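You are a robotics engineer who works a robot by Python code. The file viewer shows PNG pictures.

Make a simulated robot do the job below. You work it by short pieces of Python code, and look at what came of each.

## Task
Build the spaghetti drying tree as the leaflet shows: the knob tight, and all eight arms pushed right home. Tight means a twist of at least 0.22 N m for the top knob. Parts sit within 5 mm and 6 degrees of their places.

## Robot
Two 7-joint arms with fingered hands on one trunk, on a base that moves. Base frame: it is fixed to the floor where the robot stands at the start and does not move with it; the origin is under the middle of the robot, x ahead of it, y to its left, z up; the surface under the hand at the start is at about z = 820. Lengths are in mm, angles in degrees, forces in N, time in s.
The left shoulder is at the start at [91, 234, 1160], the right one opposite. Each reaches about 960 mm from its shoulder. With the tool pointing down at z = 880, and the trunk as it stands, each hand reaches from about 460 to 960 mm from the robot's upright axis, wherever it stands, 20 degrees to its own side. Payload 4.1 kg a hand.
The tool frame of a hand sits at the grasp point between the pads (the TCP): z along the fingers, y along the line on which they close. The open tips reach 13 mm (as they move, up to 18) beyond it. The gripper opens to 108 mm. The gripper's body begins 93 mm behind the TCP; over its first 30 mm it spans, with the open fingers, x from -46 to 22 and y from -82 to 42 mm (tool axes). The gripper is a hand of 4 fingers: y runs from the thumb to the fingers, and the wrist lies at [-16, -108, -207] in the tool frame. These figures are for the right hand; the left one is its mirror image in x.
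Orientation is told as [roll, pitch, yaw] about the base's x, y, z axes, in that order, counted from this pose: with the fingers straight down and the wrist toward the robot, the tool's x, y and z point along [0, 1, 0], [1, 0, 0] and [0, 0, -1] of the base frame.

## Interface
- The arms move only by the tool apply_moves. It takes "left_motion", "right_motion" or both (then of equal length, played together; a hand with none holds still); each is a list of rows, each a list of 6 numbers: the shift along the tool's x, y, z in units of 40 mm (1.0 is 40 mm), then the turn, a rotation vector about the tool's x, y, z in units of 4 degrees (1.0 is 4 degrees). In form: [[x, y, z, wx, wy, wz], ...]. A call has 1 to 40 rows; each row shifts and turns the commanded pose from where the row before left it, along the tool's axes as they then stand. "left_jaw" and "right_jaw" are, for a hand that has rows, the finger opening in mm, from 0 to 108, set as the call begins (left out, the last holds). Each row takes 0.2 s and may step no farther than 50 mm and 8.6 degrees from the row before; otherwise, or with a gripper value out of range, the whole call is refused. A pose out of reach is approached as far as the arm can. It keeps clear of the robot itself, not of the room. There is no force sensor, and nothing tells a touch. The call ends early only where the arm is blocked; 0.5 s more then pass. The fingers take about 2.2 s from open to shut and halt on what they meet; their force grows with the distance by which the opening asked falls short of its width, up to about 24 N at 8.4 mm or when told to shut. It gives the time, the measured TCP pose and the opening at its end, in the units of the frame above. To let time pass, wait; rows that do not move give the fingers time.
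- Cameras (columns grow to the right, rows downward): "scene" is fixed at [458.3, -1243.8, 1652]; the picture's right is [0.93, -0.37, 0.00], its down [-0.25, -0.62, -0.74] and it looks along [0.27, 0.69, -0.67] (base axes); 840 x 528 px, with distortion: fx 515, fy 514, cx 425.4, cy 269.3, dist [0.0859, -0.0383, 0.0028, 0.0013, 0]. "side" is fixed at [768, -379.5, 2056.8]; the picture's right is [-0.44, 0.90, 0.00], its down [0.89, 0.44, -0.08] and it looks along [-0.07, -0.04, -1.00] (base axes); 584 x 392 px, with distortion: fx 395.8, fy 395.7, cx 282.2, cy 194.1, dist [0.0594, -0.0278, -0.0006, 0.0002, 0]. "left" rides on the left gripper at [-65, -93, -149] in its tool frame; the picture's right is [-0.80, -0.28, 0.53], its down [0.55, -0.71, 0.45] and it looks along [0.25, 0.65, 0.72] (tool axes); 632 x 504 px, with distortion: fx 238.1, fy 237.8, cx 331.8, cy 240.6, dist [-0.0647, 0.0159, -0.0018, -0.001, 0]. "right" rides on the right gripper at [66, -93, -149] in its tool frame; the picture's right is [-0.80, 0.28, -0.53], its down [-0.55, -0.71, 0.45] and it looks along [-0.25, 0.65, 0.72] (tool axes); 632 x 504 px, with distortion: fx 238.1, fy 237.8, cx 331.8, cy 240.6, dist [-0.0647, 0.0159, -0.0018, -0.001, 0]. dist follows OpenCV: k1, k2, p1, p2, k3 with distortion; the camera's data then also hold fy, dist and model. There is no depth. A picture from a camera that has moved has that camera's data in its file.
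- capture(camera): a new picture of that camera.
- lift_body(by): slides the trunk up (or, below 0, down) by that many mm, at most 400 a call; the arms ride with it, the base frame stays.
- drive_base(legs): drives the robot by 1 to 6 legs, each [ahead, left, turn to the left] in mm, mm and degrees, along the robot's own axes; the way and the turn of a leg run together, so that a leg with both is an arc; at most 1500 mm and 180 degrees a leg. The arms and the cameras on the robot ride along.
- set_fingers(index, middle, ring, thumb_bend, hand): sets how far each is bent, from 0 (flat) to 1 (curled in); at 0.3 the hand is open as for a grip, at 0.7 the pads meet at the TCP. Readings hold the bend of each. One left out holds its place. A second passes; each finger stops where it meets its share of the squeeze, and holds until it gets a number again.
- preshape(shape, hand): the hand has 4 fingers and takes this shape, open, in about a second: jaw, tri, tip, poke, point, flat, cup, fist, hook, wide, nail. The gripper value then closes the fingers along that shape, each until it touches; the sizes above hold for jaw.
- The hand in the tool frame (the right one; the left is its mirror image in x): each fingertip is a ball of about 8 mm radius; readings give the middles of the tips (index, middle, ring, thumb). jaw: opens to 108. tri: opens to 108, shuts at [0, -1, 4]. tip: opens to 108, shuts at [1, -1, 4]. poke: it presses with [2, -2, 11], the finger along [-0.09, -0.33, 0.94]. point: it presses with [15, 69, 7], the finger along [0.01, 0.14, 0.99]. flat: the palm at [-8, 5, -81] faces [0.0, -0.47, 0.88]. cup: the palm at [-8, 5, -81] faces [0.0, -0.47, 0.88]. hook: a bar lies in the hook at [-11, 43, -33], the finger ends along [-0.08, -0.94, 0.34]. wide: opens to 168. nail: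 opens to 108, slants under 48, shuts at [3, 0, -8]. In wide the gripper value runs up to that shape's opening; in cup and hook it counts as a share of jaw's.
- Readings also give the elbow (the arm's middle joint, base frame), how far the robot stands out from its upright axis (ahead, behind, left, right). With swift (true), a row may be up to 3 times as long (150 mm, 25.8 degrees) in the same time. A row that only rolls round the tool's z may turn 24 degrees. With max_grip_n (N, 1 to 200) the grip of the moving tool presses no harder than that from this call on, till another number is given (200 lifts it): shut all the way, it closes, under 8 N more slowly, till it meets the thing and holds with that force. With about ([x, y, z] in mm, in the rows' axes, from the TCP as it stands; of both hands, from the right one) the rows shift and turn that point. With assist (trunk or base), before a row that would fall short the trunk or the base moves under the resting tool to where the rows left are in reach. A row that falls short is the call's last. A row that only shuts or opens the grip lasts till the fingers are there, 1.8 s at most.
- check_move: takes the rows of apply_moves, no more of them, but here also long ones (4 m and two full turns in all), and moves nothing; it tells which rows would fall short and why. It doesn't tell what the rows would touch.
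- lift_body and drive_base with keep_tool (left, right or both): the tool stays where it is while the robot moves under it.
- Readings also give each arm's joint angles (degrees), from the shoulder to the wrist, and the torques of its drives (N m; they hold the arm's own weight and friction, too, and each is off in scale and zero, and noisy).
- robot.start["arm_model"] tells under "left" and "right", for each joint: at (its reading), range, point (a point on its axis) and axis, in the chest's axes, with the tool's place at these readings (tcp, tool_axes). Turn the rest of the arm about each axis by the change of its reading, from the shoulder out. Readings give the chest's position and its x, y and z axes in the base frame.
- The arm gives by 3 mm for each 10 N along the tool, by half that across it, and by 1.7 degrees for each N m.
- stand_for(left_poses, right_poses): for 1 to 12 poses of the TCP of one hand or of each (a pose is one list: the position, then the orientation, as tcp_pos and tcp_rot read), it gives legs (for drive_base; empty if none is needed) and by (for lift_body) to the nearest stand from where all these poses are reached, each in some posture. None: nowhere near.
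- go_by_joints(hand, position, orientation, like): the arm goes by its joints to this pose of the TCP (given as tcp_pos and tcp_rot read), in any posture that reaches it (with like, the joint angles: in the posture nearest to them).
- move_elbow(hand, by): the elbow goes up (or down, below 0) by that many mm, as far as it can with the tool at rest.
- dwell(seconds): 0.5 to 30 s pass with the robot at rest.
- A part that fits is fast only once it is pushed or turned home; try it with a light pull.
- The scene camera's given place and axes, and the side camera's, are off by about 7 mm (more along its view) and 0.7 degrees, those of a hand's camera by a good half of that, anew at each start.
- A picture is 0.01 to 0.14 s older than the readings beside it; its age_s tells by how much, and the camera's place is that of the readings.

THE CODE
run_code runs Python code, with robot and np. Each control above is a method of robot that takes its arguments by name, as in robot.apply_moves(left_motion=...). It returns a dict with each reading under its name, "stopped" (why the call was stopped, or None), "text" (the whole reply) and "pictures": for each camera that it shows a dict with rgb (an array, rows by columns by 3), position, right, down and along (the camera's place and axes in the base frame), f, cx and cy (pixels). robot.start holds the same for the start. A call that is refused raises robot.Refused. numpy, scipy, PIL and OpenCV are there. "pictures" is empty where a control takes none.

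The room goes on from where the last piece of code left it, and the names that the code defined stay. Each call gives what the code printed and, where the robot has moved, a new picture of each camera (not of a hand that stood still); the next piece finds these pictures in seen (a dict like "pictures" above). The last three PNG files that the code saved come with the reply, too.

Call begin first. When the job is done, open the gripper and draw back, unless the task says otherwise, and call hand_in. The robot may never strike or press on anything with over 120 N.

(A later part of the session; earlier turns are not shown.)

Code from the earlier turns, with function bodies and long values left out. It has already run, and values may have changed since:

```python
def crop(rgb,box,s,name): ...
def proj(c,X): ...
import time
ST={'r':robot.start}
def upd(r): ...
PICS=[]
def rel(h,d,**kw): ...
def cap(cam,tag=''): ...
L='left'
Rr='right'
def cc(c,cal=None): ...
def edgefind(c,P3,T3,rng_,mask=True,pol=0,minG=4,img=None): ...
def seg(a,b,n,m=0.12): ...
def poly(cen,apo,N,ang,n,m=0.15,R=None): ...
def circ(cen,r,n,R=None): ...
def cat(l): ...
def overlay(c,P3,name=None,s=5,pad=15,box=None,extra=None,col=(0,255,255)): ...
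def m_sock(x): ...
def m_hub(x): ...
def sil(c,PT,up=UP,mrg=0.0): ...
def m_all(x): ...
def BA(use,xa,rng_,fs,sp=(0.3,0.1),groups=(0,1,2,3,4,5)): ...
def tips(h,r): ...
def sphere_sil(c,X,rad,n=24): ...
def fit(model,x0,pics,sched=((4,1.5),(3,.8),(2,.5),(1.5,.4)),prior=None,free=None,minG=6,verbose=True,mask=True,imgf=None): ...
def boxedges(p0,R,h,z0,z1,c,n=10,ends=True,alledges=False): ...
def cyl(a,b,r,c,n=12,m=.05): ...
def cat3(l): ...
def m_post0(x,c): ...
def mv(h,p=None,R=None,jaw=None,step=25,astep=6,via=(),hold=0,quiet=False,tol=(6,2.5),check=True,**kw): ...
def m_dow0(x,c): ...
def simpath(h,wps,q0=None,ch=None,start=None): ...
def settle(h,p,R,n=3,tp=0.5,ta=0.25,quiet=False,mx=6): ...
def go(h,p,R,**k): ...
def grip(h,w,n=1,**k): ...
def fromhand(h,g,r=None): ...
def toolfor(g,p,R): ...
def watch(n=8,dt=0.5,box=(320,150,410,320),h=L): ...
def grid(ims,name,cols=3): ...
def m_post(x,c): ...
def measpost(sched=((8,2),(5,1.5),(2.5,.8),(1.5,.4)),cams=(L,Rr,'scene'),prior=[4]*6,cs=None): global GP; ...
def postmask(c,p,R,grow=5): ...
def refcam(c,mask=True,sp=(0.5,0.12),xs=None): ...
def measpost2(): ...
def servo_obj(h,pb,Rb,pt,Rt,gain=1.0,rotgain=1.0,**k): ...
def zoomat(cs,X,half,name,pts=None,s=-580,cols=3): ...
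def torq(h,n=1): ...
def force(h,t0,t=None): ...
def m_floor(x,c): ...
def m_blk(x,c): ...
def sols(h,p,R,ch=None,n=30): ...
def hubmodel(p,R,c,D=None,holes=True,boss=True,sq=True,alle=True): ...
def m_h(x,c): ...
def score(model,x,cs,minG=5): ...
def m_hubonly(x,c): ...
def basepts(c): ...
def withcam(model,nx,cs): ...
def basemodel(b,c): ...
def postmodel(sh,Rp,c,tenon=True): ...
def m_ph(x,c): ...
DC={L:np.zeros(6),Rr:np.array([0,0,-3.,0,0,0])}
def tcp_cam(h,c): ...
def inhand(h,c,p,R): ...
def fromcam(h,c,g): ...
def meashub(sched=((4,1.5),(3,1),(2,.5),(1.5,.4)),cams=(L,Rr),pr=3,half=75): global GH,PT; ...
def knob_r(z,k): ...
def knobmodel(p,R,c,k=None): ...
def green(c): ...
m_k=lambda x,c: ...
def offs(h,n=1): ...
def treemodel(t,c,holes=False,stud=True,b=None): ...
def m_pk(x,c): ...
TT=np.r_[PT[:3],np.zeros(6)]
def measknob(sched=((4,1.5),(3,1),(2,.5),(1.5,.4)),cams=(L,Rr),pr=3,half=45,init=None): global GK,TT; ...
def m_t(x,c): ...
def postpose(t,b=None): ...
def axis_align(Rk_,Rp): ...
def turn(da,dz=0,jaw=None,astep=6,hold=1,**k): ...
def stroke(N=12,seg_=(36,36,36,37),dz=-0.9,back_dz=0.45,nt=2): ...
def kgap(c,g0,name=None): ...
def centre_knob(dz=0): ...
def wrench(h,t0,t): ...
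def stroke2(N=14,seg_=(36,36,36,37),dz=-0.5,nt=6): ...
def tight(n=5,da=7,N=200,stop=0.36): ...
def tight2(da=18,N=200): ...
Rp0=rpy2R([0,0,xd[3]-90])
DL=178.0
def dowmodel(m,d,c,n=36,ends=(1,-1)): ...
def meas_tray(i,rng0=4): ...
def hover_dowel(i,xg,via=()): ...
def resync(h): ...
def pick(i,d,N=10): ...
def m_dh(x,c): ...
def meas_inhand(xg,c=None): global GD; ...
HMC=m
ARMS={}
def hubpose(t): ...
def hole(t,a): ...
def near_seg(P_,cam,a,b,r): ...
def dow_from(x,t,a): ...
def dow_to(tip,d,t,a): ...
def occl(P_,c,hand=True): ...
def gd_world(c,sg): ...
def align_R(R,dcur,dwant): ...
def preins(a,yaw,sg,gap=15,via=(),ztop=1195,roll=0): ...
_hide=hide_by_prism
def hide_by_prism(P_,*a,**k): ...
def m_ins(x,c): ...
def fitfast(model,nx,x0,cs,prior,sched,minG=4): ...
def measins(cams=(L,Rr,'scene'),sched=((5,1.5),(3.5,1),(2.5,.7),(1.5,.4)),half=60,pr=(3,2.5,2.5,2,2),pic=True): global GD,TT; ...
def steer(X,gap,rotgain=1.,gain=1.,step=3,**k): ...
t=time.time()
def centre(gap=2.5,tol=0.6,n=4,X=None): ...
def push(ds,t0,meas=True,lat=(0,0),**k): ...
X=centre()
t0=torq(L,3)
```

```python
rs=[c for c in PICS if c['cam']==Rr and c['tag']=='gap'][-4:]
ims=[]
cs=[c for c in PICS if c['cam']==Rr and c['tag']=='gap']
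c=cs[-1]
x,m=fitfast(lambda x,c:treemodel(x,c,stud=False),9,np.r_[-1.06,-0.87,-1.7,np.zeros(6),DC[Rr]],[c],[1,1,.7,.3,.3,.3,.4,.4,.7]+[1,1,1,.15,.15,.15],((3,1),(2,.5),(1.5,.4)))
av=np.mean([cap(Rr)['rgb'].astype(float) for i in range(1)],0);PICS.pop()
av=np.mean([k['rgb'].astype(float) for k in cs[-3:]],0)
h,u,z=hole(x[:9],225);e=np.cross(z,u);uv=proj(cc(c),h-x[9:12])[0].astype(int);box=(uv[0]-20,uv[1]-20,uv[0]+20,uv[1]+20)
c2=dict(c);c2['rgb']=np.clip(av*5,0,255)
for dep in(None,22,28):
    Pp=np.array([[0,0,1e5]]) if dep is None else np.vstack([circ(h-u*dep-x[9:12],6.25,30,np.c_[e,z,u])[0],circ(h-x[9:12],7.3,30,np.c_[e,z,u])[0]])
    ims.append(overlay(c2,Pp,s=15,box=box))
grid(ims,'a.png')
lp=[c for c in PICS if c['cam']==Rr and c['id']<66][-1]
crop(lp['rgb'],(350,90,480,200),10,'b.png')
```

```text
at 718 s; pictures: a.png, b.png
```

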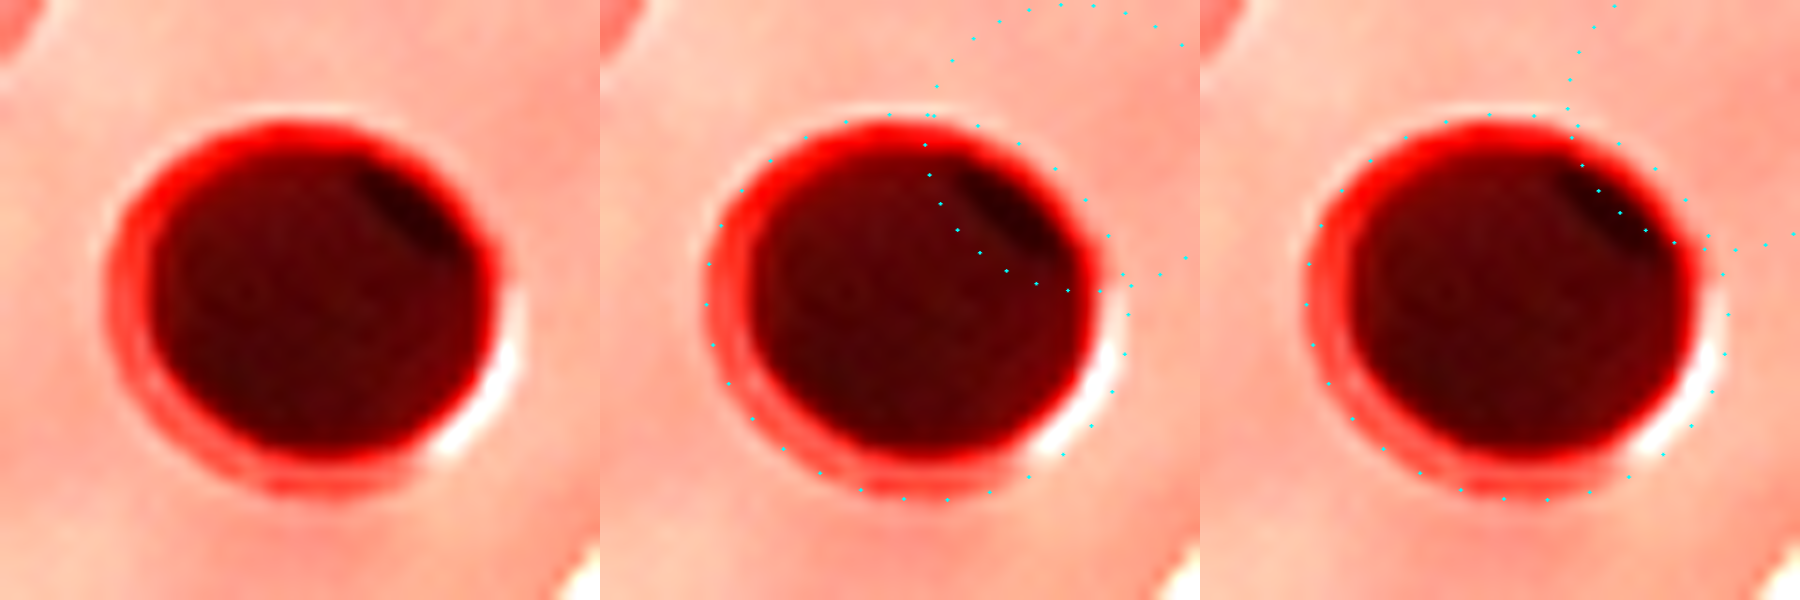

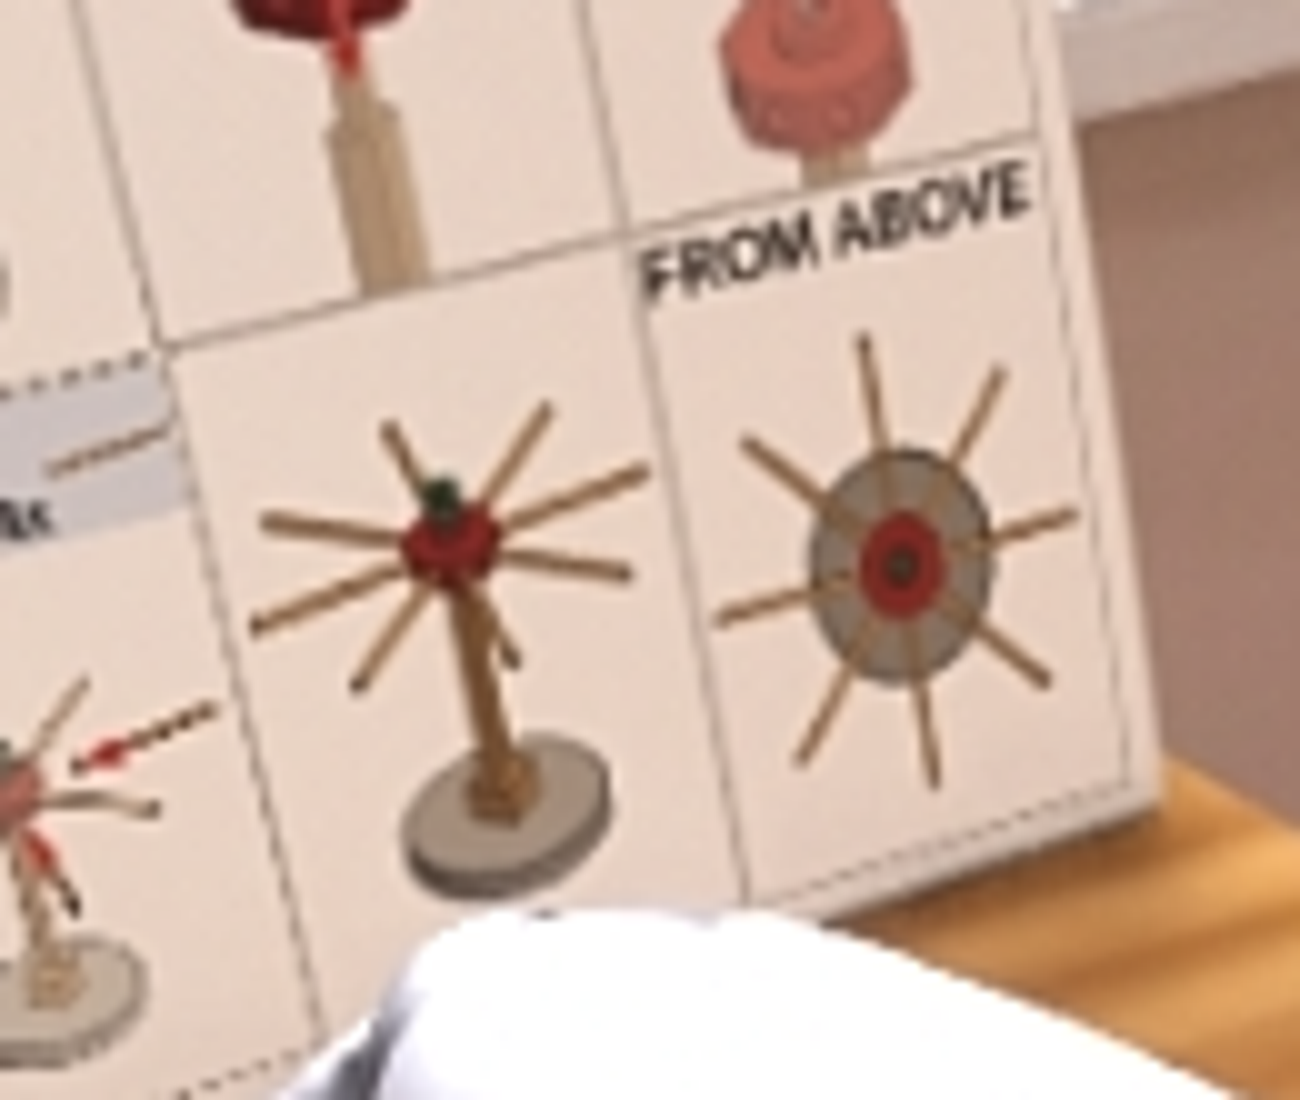

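```python
tr0=torq(Rr,2)
grip(Rr,0,max_grip_n=200);grip(L,0,max_grip_n=200);upd(robot.dwell(seconds=1));measins()
for i in range(5):
    F=push(2.5,t0);print('     right F',force(Rr,tr0),ST['r']['right_fingertips'][0],ST['r']['right_fingertips'][3])
    if F[0]>14 or TT[1]>2 or GD[0]<0: break
```

```text
r p [ 639.1 -510.8 1025.3] rpy [90.2  0.1  0.3] w 12.0 err [ 1.51 -0.12 -0.5 ] [ 0.41  0.17 -0.3 ] q [  7  53 -36 111 -15  15 151] chz 1256.0
  tips [[8.2, 13.4, 5.1], [-9.5, 13.2, 3.3], [-27.1, -5.9, -70.6], [-0.8, -18.3, 3.4]]
l p [ 526.5 -503.6 1105.6] rpy [  0.7   0.2 -91.1] w 6.5 err [ 0.28 -1.62 -0.26] [ 0.24  0.14 -0.23] q [ 122   35 -108  128   78  -16   37] chz 1256.0
  tips [[-7.7, 9.6, 4.1], [9.3, 11.2, 3.4], [26.8, -4.0, -70.3], [-1.3, -11.3, 2.9]]
dowel [-23.18   0.4   -0.37  -1.13  -0.64] sd 0.61 | tree [-0.77  0.33  0.96] | inhand [ 2.95 -0.58  4.33  0.94  0.28] [162, 129, 121]
  push 2.5 F(in,side,up) [ 7.31  0.5  -0.82] w 5.9 dowel [-23.06   0.34  -0.11  -1.41  -1.26] sd 0.63 | tree [-0.75  0.76  0.78] | inhand [ 2.33 -0.05  4.15  1.44 -0.03] [160, 127, 119]
     right F [-4.38 -1.42 -0.61] [7.9, 13.8, 5.1] [-1.5, -18.9, 3.1]
  push 2.5 F(in,side,up) [ 8.49  0.65 -0.55] w 5.9 dowel [-22.87   0.39  -0.1   -1.43  -1.16] sd 0.62 | tree [-0.72  1.02  0.77] | inhand [2.25 0.05 4.28 1.4  0.31] [161, 128, 122]
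     right F [-4.99  0.58 -0.84] [7.9, 13.8, 5.1] [-1.5, -18.9, 3.1]
  push 2.5 F(in,side,up) [13.    1.8  -1.66] w 5.9 dowel [-22.82   0.7   -0.09  -0.91  -1.49] sd 0.62 | tree [-0.51  1.37  0.7 ] | inhand [1.63 0.31 4.51 1.05 0.33] [160, 129, 123]
     right F [-7.33  0.12  0.72] [7.7, 13.7, 4.7] [-1.5, -18.9, 3.1]
  push 2.5 F(in,side,up) [19.01  1.67 -1.48] w 6.1 dowel [-22.79   0.38   0.04  -1.51  -1.06] sd 0.61 | tree [-0.46  1.45  0.74] | inhand [ 1.59 -0.15  4.21  1.67  0.77] [161, 129, 126]
     right F [-8.16  1.13  2.98] [11.8, 13.9, 5.1] [-0.7, -17.8, 2.6]
at 731 s; pictures: scene, left, side, a.png
```

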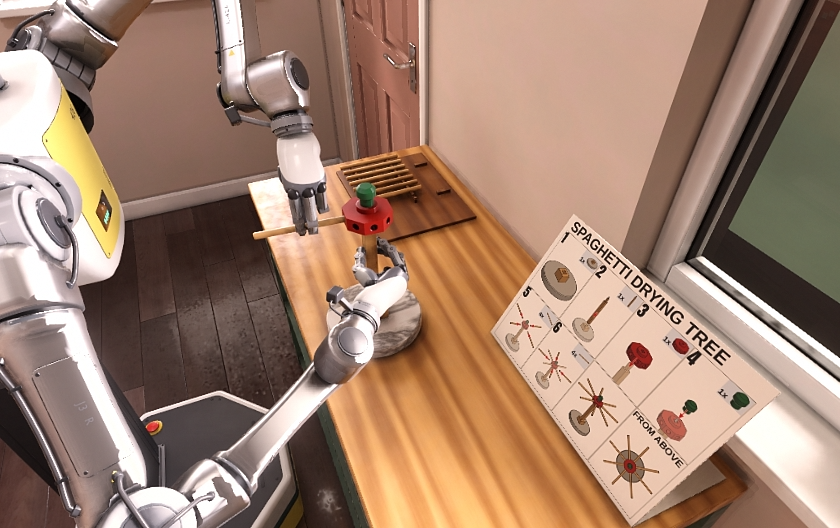

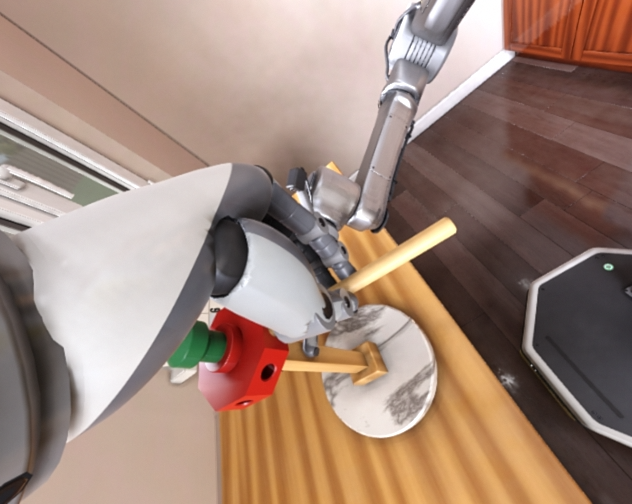

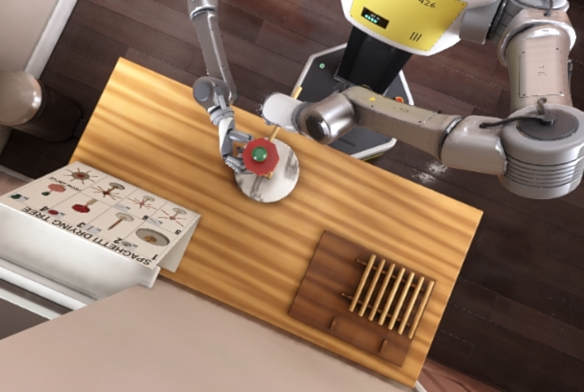

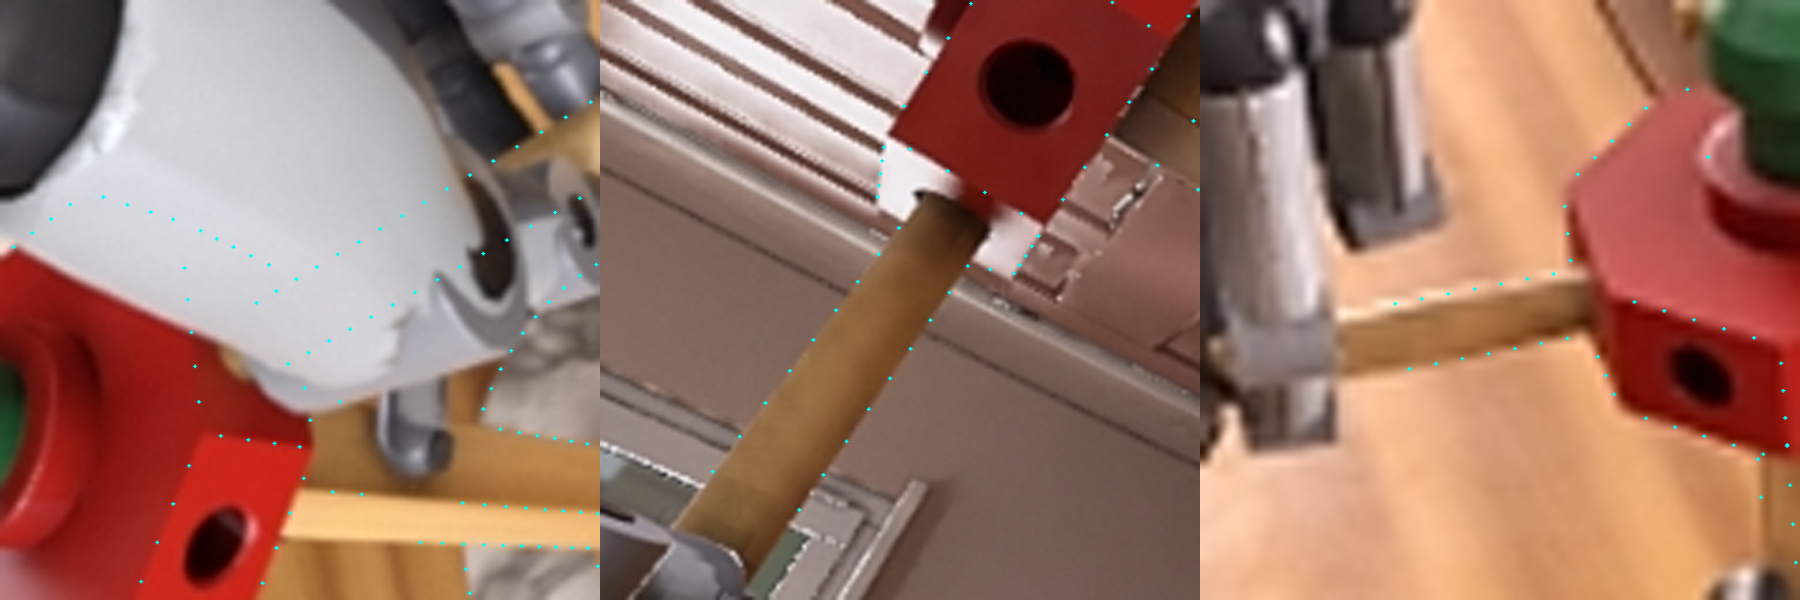

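```python
F=push(-6,t0);grip(Rr,0,max_grip_n=12);grip(L,0,max_grip_n=14)
for i in range(6):
    F=push(-3,t0)
    if F[0]<-5 or ST['X'][0]>-20: break
```

```text
push -6 F(in,side,up) [ 7.71 -0.69  0.85] w 6.0 dowel [-22.83   0.72  -0.05  -1.97  -0.46] sd 0.63 | tree [-0.47  0.98  0.6 ] | inhand [ 2.24 -0.64  3.9   2.44  1.  ] [159, 128, 123]
r p [ 640.8 -513.4 1025.5] rpy [89.9  0.4  0. ] w 12.9 err [ 3.21 -2.72 -0.3 ] [ 0.11  0.47 -0.6 ] q [  7  53 -36 112 -15  14 151] chz 1255.6
  tips [[10.3, 13.8, 5.2], [-8.9, 14.0, 3.9], [-26.6, -4.8, -70.9], [-0.6, -18.5, 3.0]]
l p [ 529.9 -503.4 1107.8] rpy [  0.5   0.1 -91. ] w 6.6 err [-0.32 -1.37  1.92] [ 0.14  0.34 -0.13] q [ 122   35 -108  127   80  -15   35] chz 1255.7
  tips [[-10.3, 8.9, 4.2], [8.7, 10.8, 4.0], [27.4, -4.1, -71.4], [-0.7, -11.8, 3.0]]
  push -3 F(in,side,up) [ 5.25  0.28 -0.11] w 6.5 dowel [-22.96   0.68  -0.24  -1.85  -0.55] sd 0.63 | tree [-0.73  0.6   0.58] | inhand [ 2.46 -0.84  4.37  2.36  0.46] [158, 129, 121]
  push -3 F(in,side,up) [ 3.58  0.94 -0.25] w 6.6 dowel [-22.76   0.53  -0.01  -1.73  -0.13] sd 0.62 | tree [-0.72  0.14  0.65] | inhand [ 2.42 -0.78  4.38  2.15  0.68] [161, 128, 121]
  push -3 F(in,side,up) [1.36 0.56 0.49] w 6.8 dowel [-22.69   0.64  -0.    -1.63   0.79] sd 0.60 | tree [-0.64 -0.53  0.78] | inhand [ 2.52 -0.84  4.14  2.03  0.94] [160, 129, 123]
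  push -3 F(in,side,up) [ 0.08  0.98 -0.08] w 7.1 dowel [-20.2    0.54  -0.43  -1.67   1.66] sd 0.60 | tree [-0.71 -0.78  0.9 ] | inhand [ 3.05 -0.81  4.11  2.04  1.47] [163, 127, 123]
  push -3 F(in,side,up) [0.01 0.16 0.23] w 7.2 dowel [-16.3    0.59  -0.54  -1.63   1.12] sd 0.51 | tree [-0.68 -0.74  0.91] | inhand [ 3.   -1.01  4.21  1.99  0.96] [164, 130, 124]
at 747 s; pictures: scene, right, left, side, a.png
```

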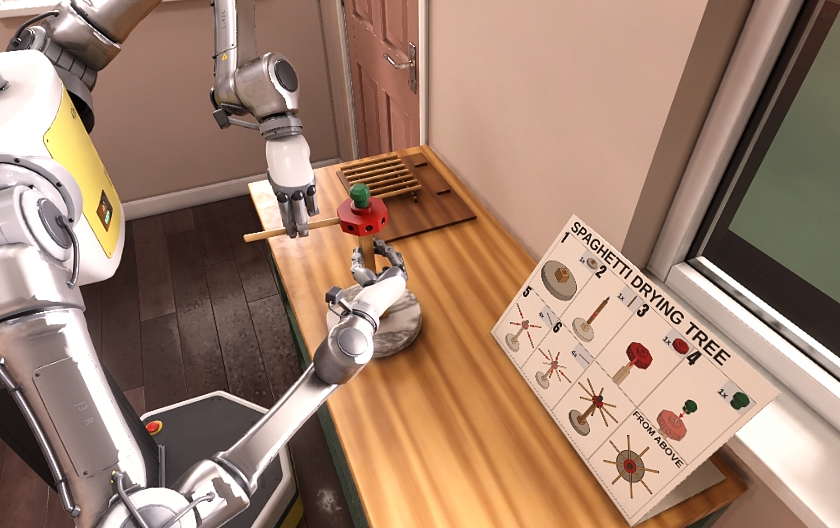

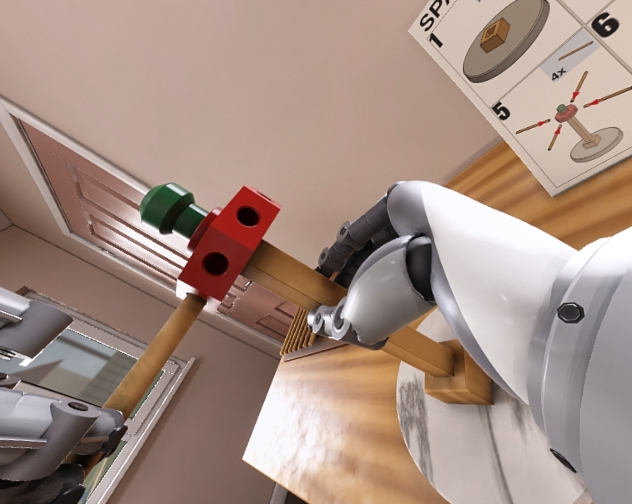

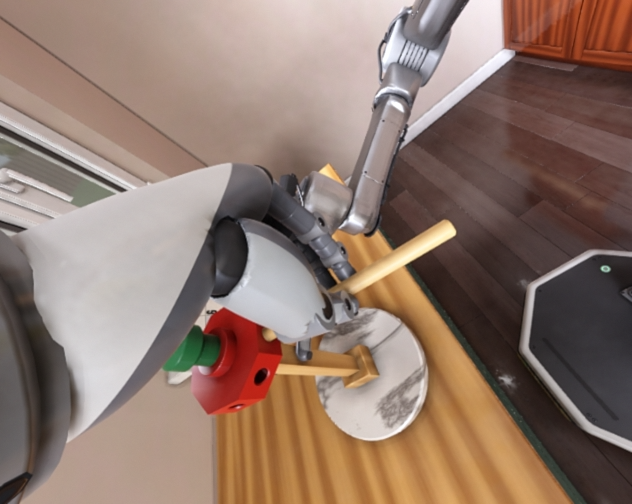

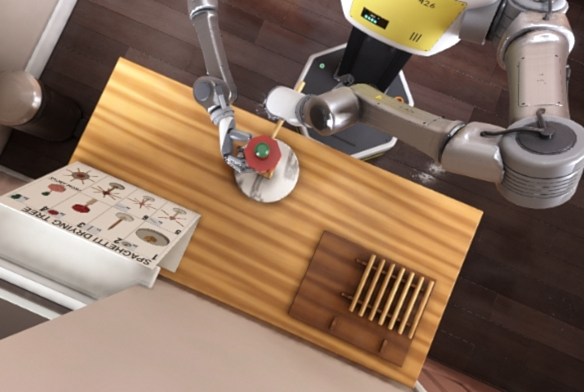

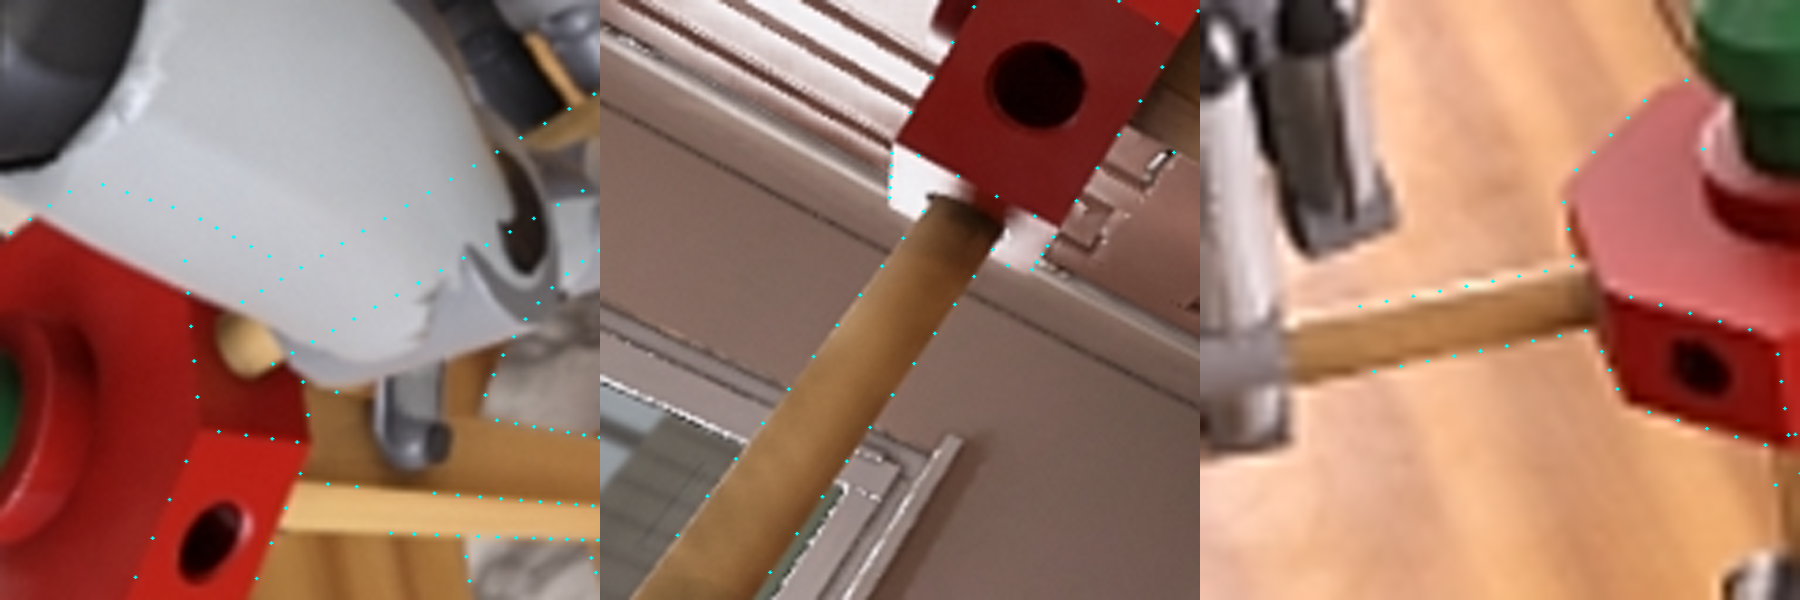

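```python
t0=torq(L,3)
F=push(4,t0,meas=False)
F=push(3,t0)
for k in range(4):
    if F[0]>6: break
    F=push(2,t0)
print(ST['X'])
```

```text
push 4 F(in,side,up) [0.3  0.36 0.07] w 6.9 
  push 3 F(in,side,up) [ 0.92 -0.92  0.75] w 7.0 dowel [-22.64   0.46   0.01  -1.59   0.02] sd 0.61 | tree [-0.73 -0.64  0.89] | inhand [ 2.97 -1.    4.29  2.01 -0.05] [162, 126, 122]
  push 2 F(in,side,up) [ 2.63 -0.03 -0.12] w 7.0 dowel [-22.86   0.65   0.08  -1.05  -0.32] sd 0.62 | tree [-0.63 -0.29  0.93] | inhand [ 2.82 -0.86  4.26  1.48  0.08] [159, 128, 119]
  push 2 F(in,side,up) [ 4.34  0.05 -0.02] w 7.0 dowel [-22.88   0.34   0.    -1.5   -0.56] sd 0.61 | tree [-0.65  0.1   1.02] | inhand [ 2.88 -1.01  4.18  1.75  0.26] [162, 129, 123]
  push 2 F(in,side,up) [ 5.1  -0.24  0.21] w 7.0 dowel [-23.1    0.56   0.04  -1.69  -0.83] sd 0.63 | tree [-0.51  0.39  0.98] | inhand [ 2.71 -1.04  4.19  1.97  0.16] [162, 129, 123]
  push 2 F(in,side,up) [ 6.5  -0.38 -0.37] w 7.0 dowel [-22.86   0.41   0.05  -1.86  -1.37] sd 0.61 | tree [-0.62  0.75  1.  ] | inhand [ 2.6  -0.94  4.24  2.05 -0.1 ] [164, 127, 121]
[-22.86   0.41   0.05  -1.86  -1.37]
at 760 s; pictures: scene, left, side, a.png
```

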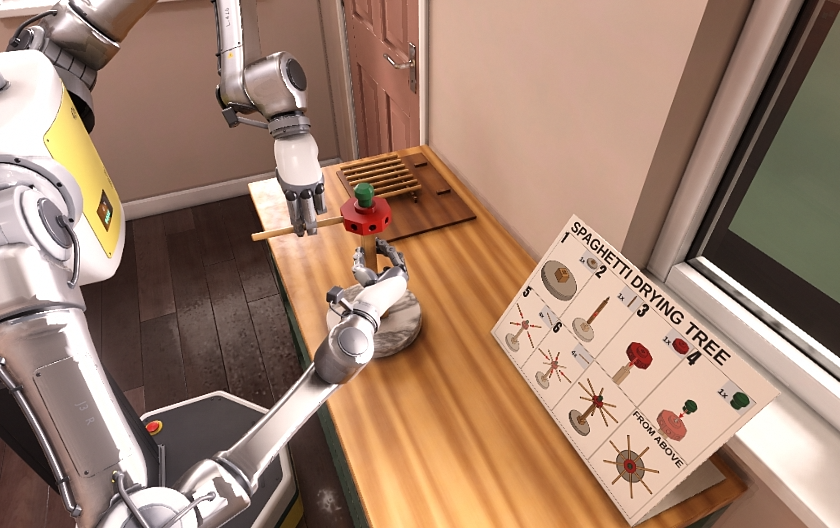

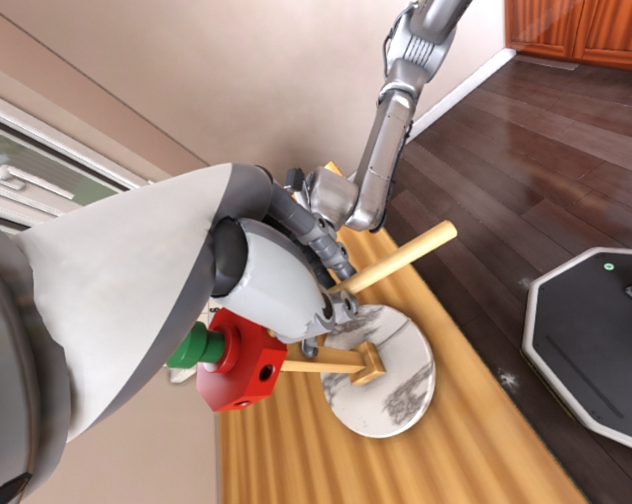

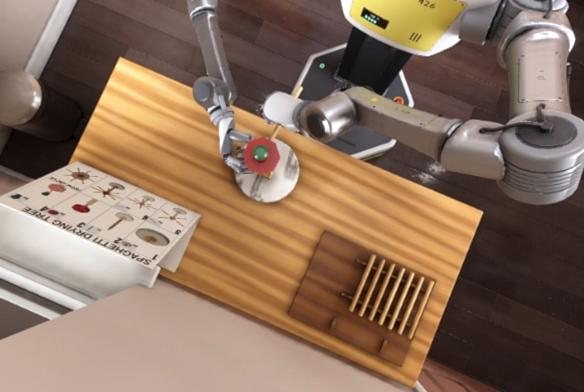

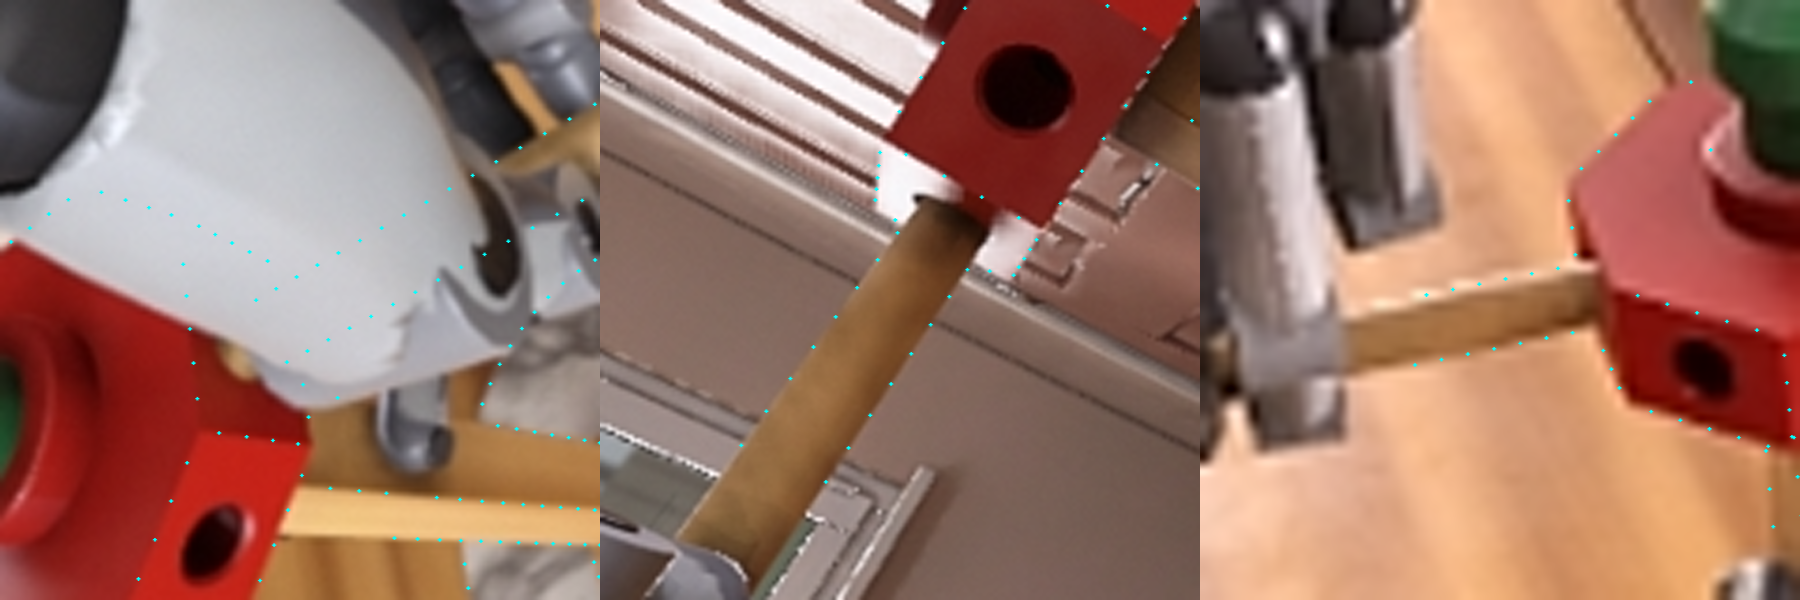

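```python
F=push(-3,t0,meas=False)
F=push(-2,t0)
grip(L,14,n=3); grip(L,30,n=2)
resync(L); rel(L,[0,0,75],step=8,hold=2)
```

```text
push -3 F(in,side,up) [ 4.76 -0.27 -0.13] w 7.0 
  push -2 F(in,side,up) [ 3.31 -0.26  0.29] w 7.0 dowel [-22.82   0.64   0.08  -1.73  -0.52] sd 0.62 | tree [-0.72  0.27  0.98] | inhand [ 2.93 -1.15  4.54  1.92  0.32] [163, 129, 124]
l p [ 526.9 -502.1 1108. ] rpy [  0.6   0.  -90.9] w 13.3 err [ 1.68 -0.2   1.93] [ 0.04  0.24 -0.03] q [ 121   36 -107  128   78  -17   37] chz 1255.7
  tips [[-8.6, 15.3, 4.8], [9.4, 14.0, 3.3], [26.6, -7.5, -61.1], [0.8, -15.2, 3.4]]
l p [ 526.9 -502.1 1108. ] rpy [  0.6   0.  -90.9] w 28.0 err [ 1.68 -0.2   1.93] [ 0.04  0.24 -0.03] q [ 121   36 -107  128   78  -17   37] chz 1255.7
  tips [[-8.8, 23.1, 4.3], [8.7, 22.3, 4.2], [26.0, -8.2, -60.2], [0.7, -23.2, 2.8]]
l p [ 526.4 -504.2 1180.6] rpy [  0.6   0.  -90.9] w 28.0 err [-0.19 -1.78 -2.25] [-0.07  0.03 -0.  ] q [127  40 -98 125 107 -24  16] chz 1257.0
at 770 s; pictures: scene, left, side, a.png
```

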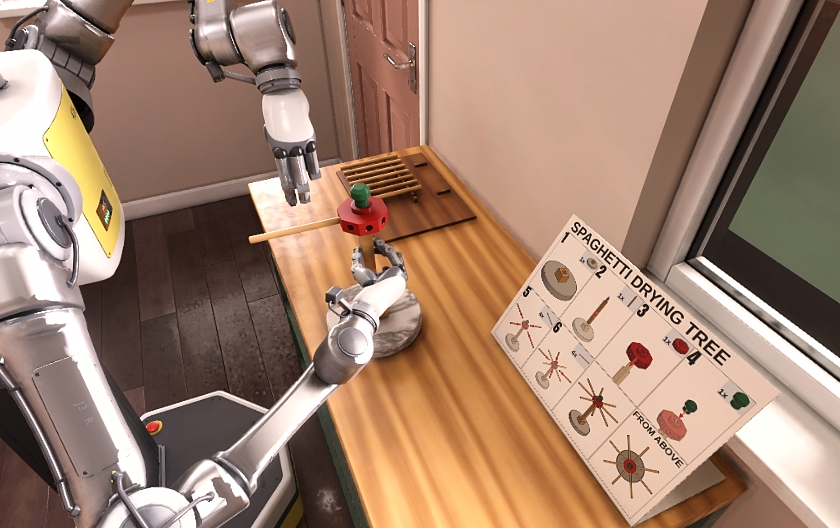

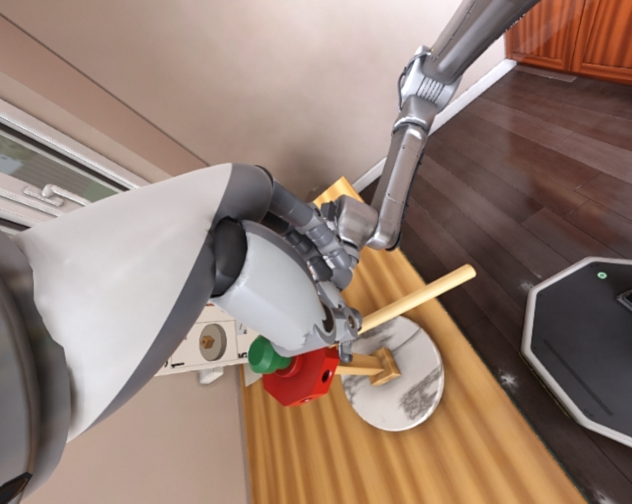

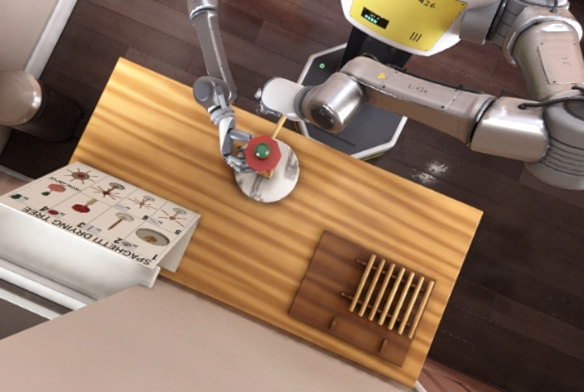

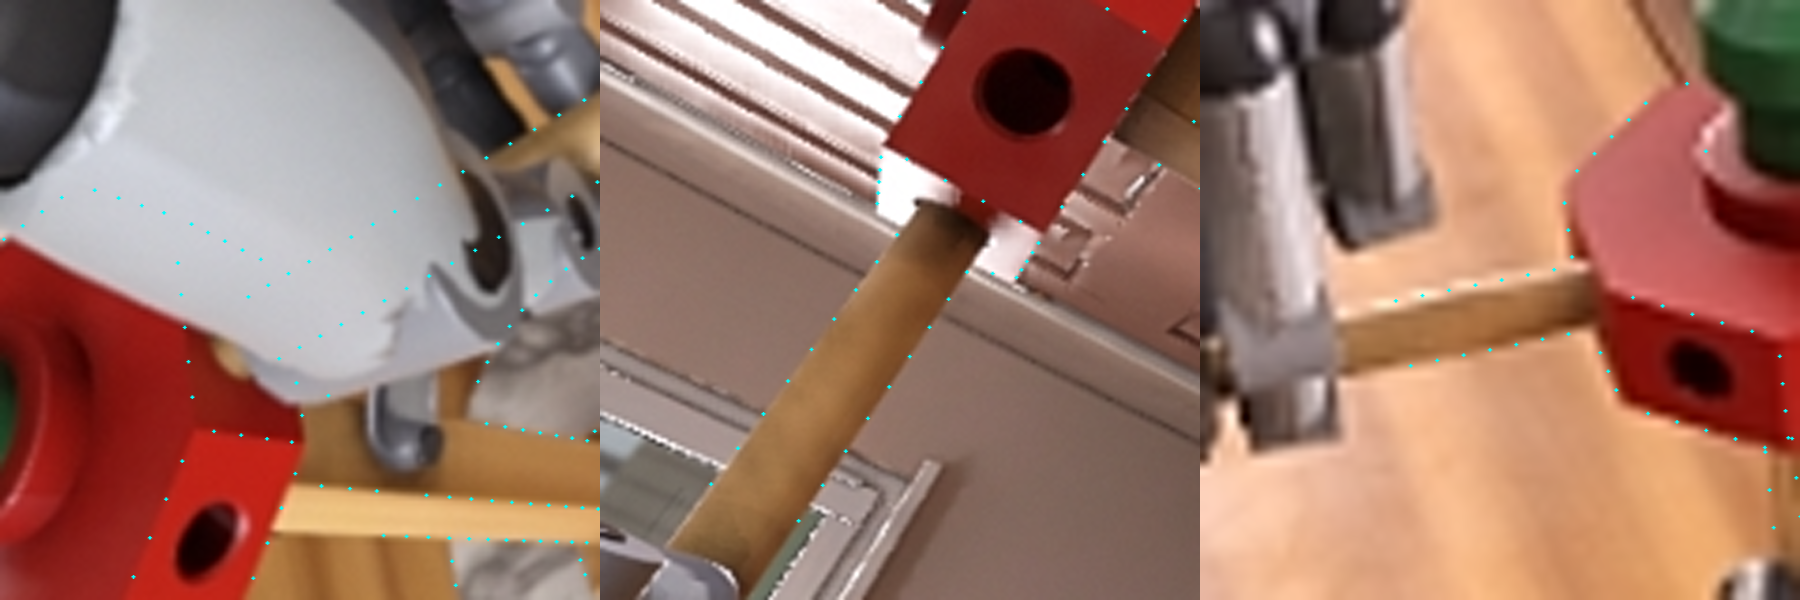

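```python
def measarm(a,cams=(L,Rr,'scene'),cs=None,x0=None,sched=((5,1.5),(3.5,1),(2.5,.7),(1.5,.4)),pic=True,updT=True):
    global TT
    ST['a']=a
    if cs is None:
        upd(robot.dwell(seconds=0.5));cs=[cap(k,'arm') for k in cams]
        if cams[0]==L: cs[0]['mask']=HMC
    x0=np.r_[ARMS.get(a,[-23,0,0,0,-1]) if x0 is None else x0,TT[:3],0,0,0,TT[6:9],np.concatenate([DC[k] for k in cams])]
    prior=[3,.6,.6,2,2]+[.7,.7,.7,.3,.3,.3,.3,.3,.4]+sum([[2,2,2,.15,.15,.15] if k in(L,Rr) else [3,3,3,.1,.1,.1] for k in cams],[])
    x,m=fitfast(m_ins,14,x0,cs,prior,sched)
    if updT: TT=x[5:14].copy()
    tip,d=dow_from(x[:5],x[5:14],a)
    if pic: zoomat(cs,tip+d*100,110,'a.png',pts=lambda c:(lambda o:o[0][o[2]])(m(x,c)),s=-600)
    print('arm',a,x[:5],'sd',ST['sd'][:5],'| tree',x[5:8],[len(m_[0]) for m_ in ST['ms']])
    ARMS[a]=x[:5].copy();return x[:5]
measarm(180)
```

```text
arm 180 [-22.47   0.09   0.18  -1.26  -1.39] sd [0.52 0.31 0.19 0.28 0.2 ] | tree [-0.75 -0.56  0.64] [163, 147, 149]
at 770 s; pictures: scene, side, a.png
```

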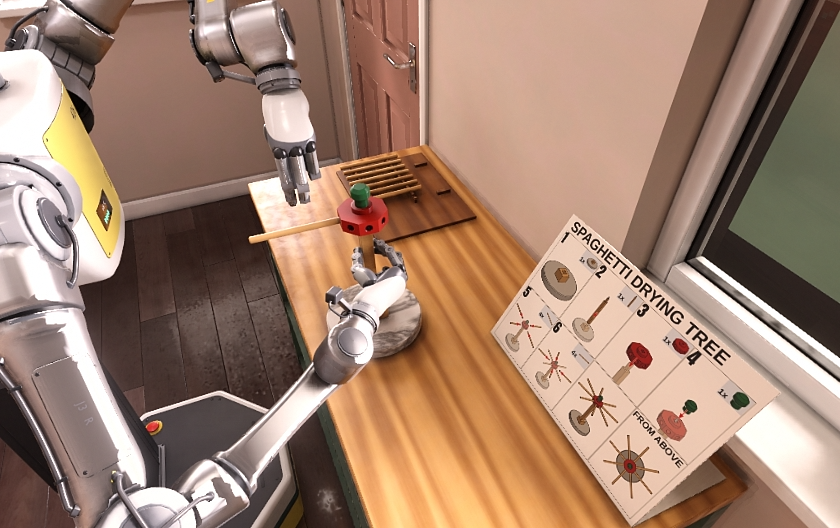

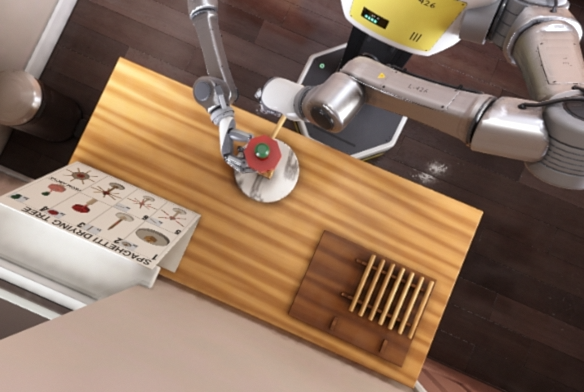

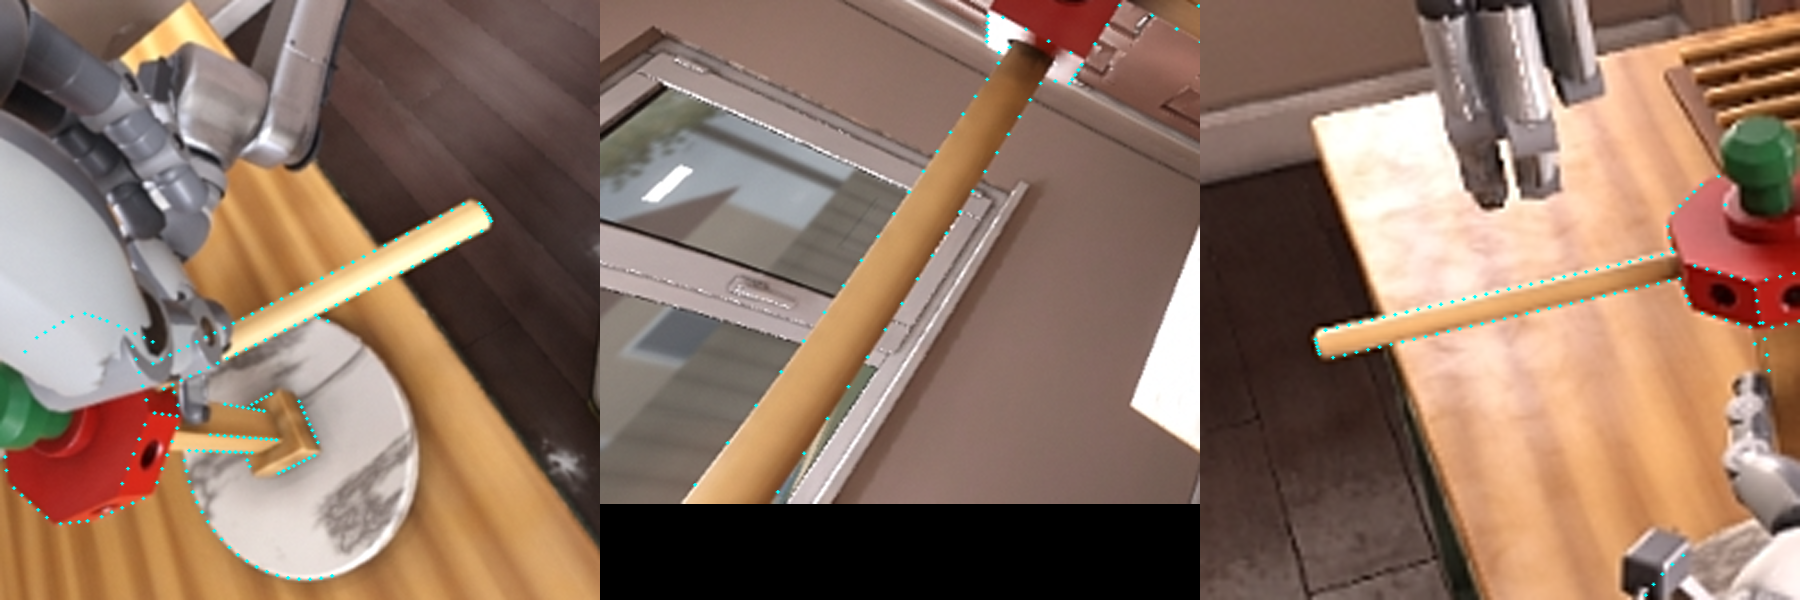

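```python
resync(L); rel(L,[0,20,20],step=15,quiet=True)
ST['xg']=6
d=hover_dowel(1,ST['xg'],via=[((700,-300,1190),Rp0)])
```

```text
l p [808.4 -97.7 888.5] rpy [  0.    0.3 -87.6] w 16.3 err [0.47 1.91 4.18] [0.3  0.01 0.15] q [ 71  52 -82  68 129 -57 -74] chz 1260.9
tray fit [ 0.89 -0.1   0.03  0.05 -0.13 -0.87] 60
to go [ -0.26  -1.28 -34.86] tips [[-8.5, 16.1, 5.2], [9.3, 15.8, 4.2], [26.9, -8.1, -58.7], [0.5, -16.5, 3.0]]
at 779 s; pictures: scene, left, side, a.png
```

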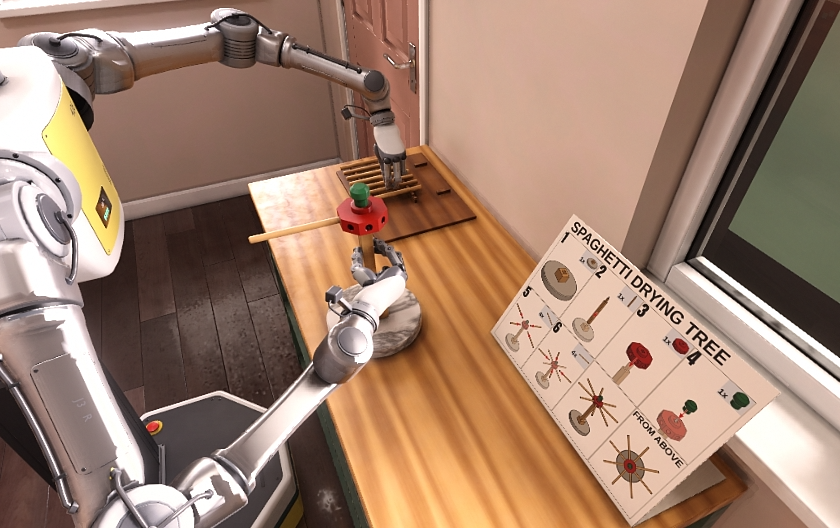

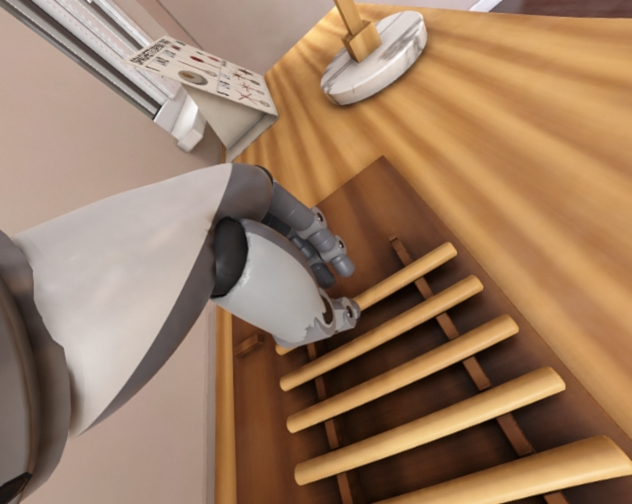

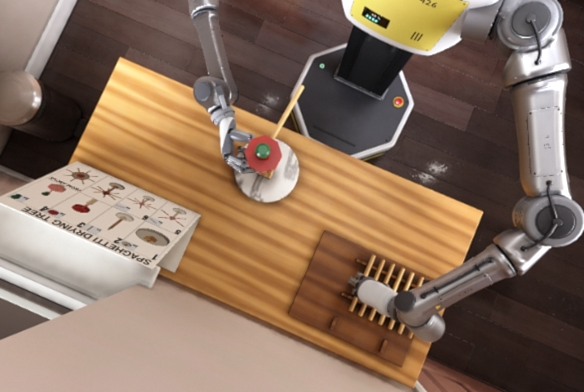

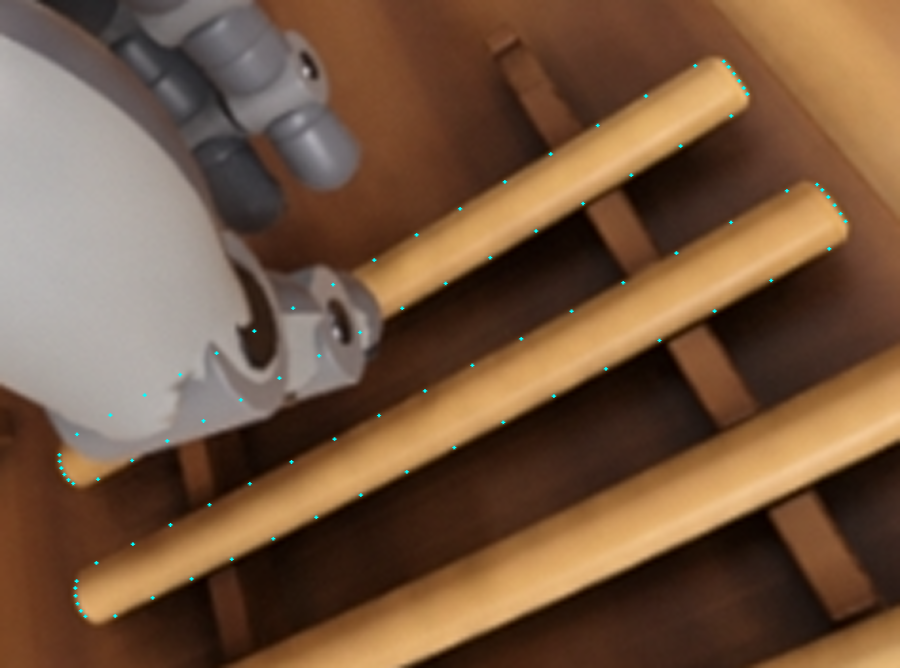

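```python
pick(1,d)
h_,u_,z_=hole(TT,0);print(h_,u_)
```

```text
tray fit [ 0.53  0.56  0.4   0.12 -0.13 -0.81] 55
to go [  0.92   1.15 -20.27]
F [-0.49  0.14  0.21] [-0.38  0.86  0.15]
res [-0.42 -0.34  1.93]
l p [809.5 -99.5 850.1] rpy [ -0.3  -0.2 -87.8] w 6.7 err [ 0.48 -1.26 -2.63] [-0.21  0.29 -0.05] q [ 68  48 -80  63 128 -57 -78] chz 1260.9
  tips [[-9.9, 10.1, 4.8], [11.0, 11.5, 4.3], [27.6, -8.2, -65.0], [-0.4, -11.7, 3.6]]
tips [[-8.2, 10.7, 3.9], [9.9, 9.8, 4.6], [26.5, -4.5, -70.8], [0.5, -12.3, 2.9]] 7.0
inhand [ 5.73 -1.39  1.68 -1.27 -0.72] score 37.6
[ 675.48 -506.63 1104.06] [ 1.   -0.03  0.01]
at 789 s; pictures: scene, left, side, a.png
```

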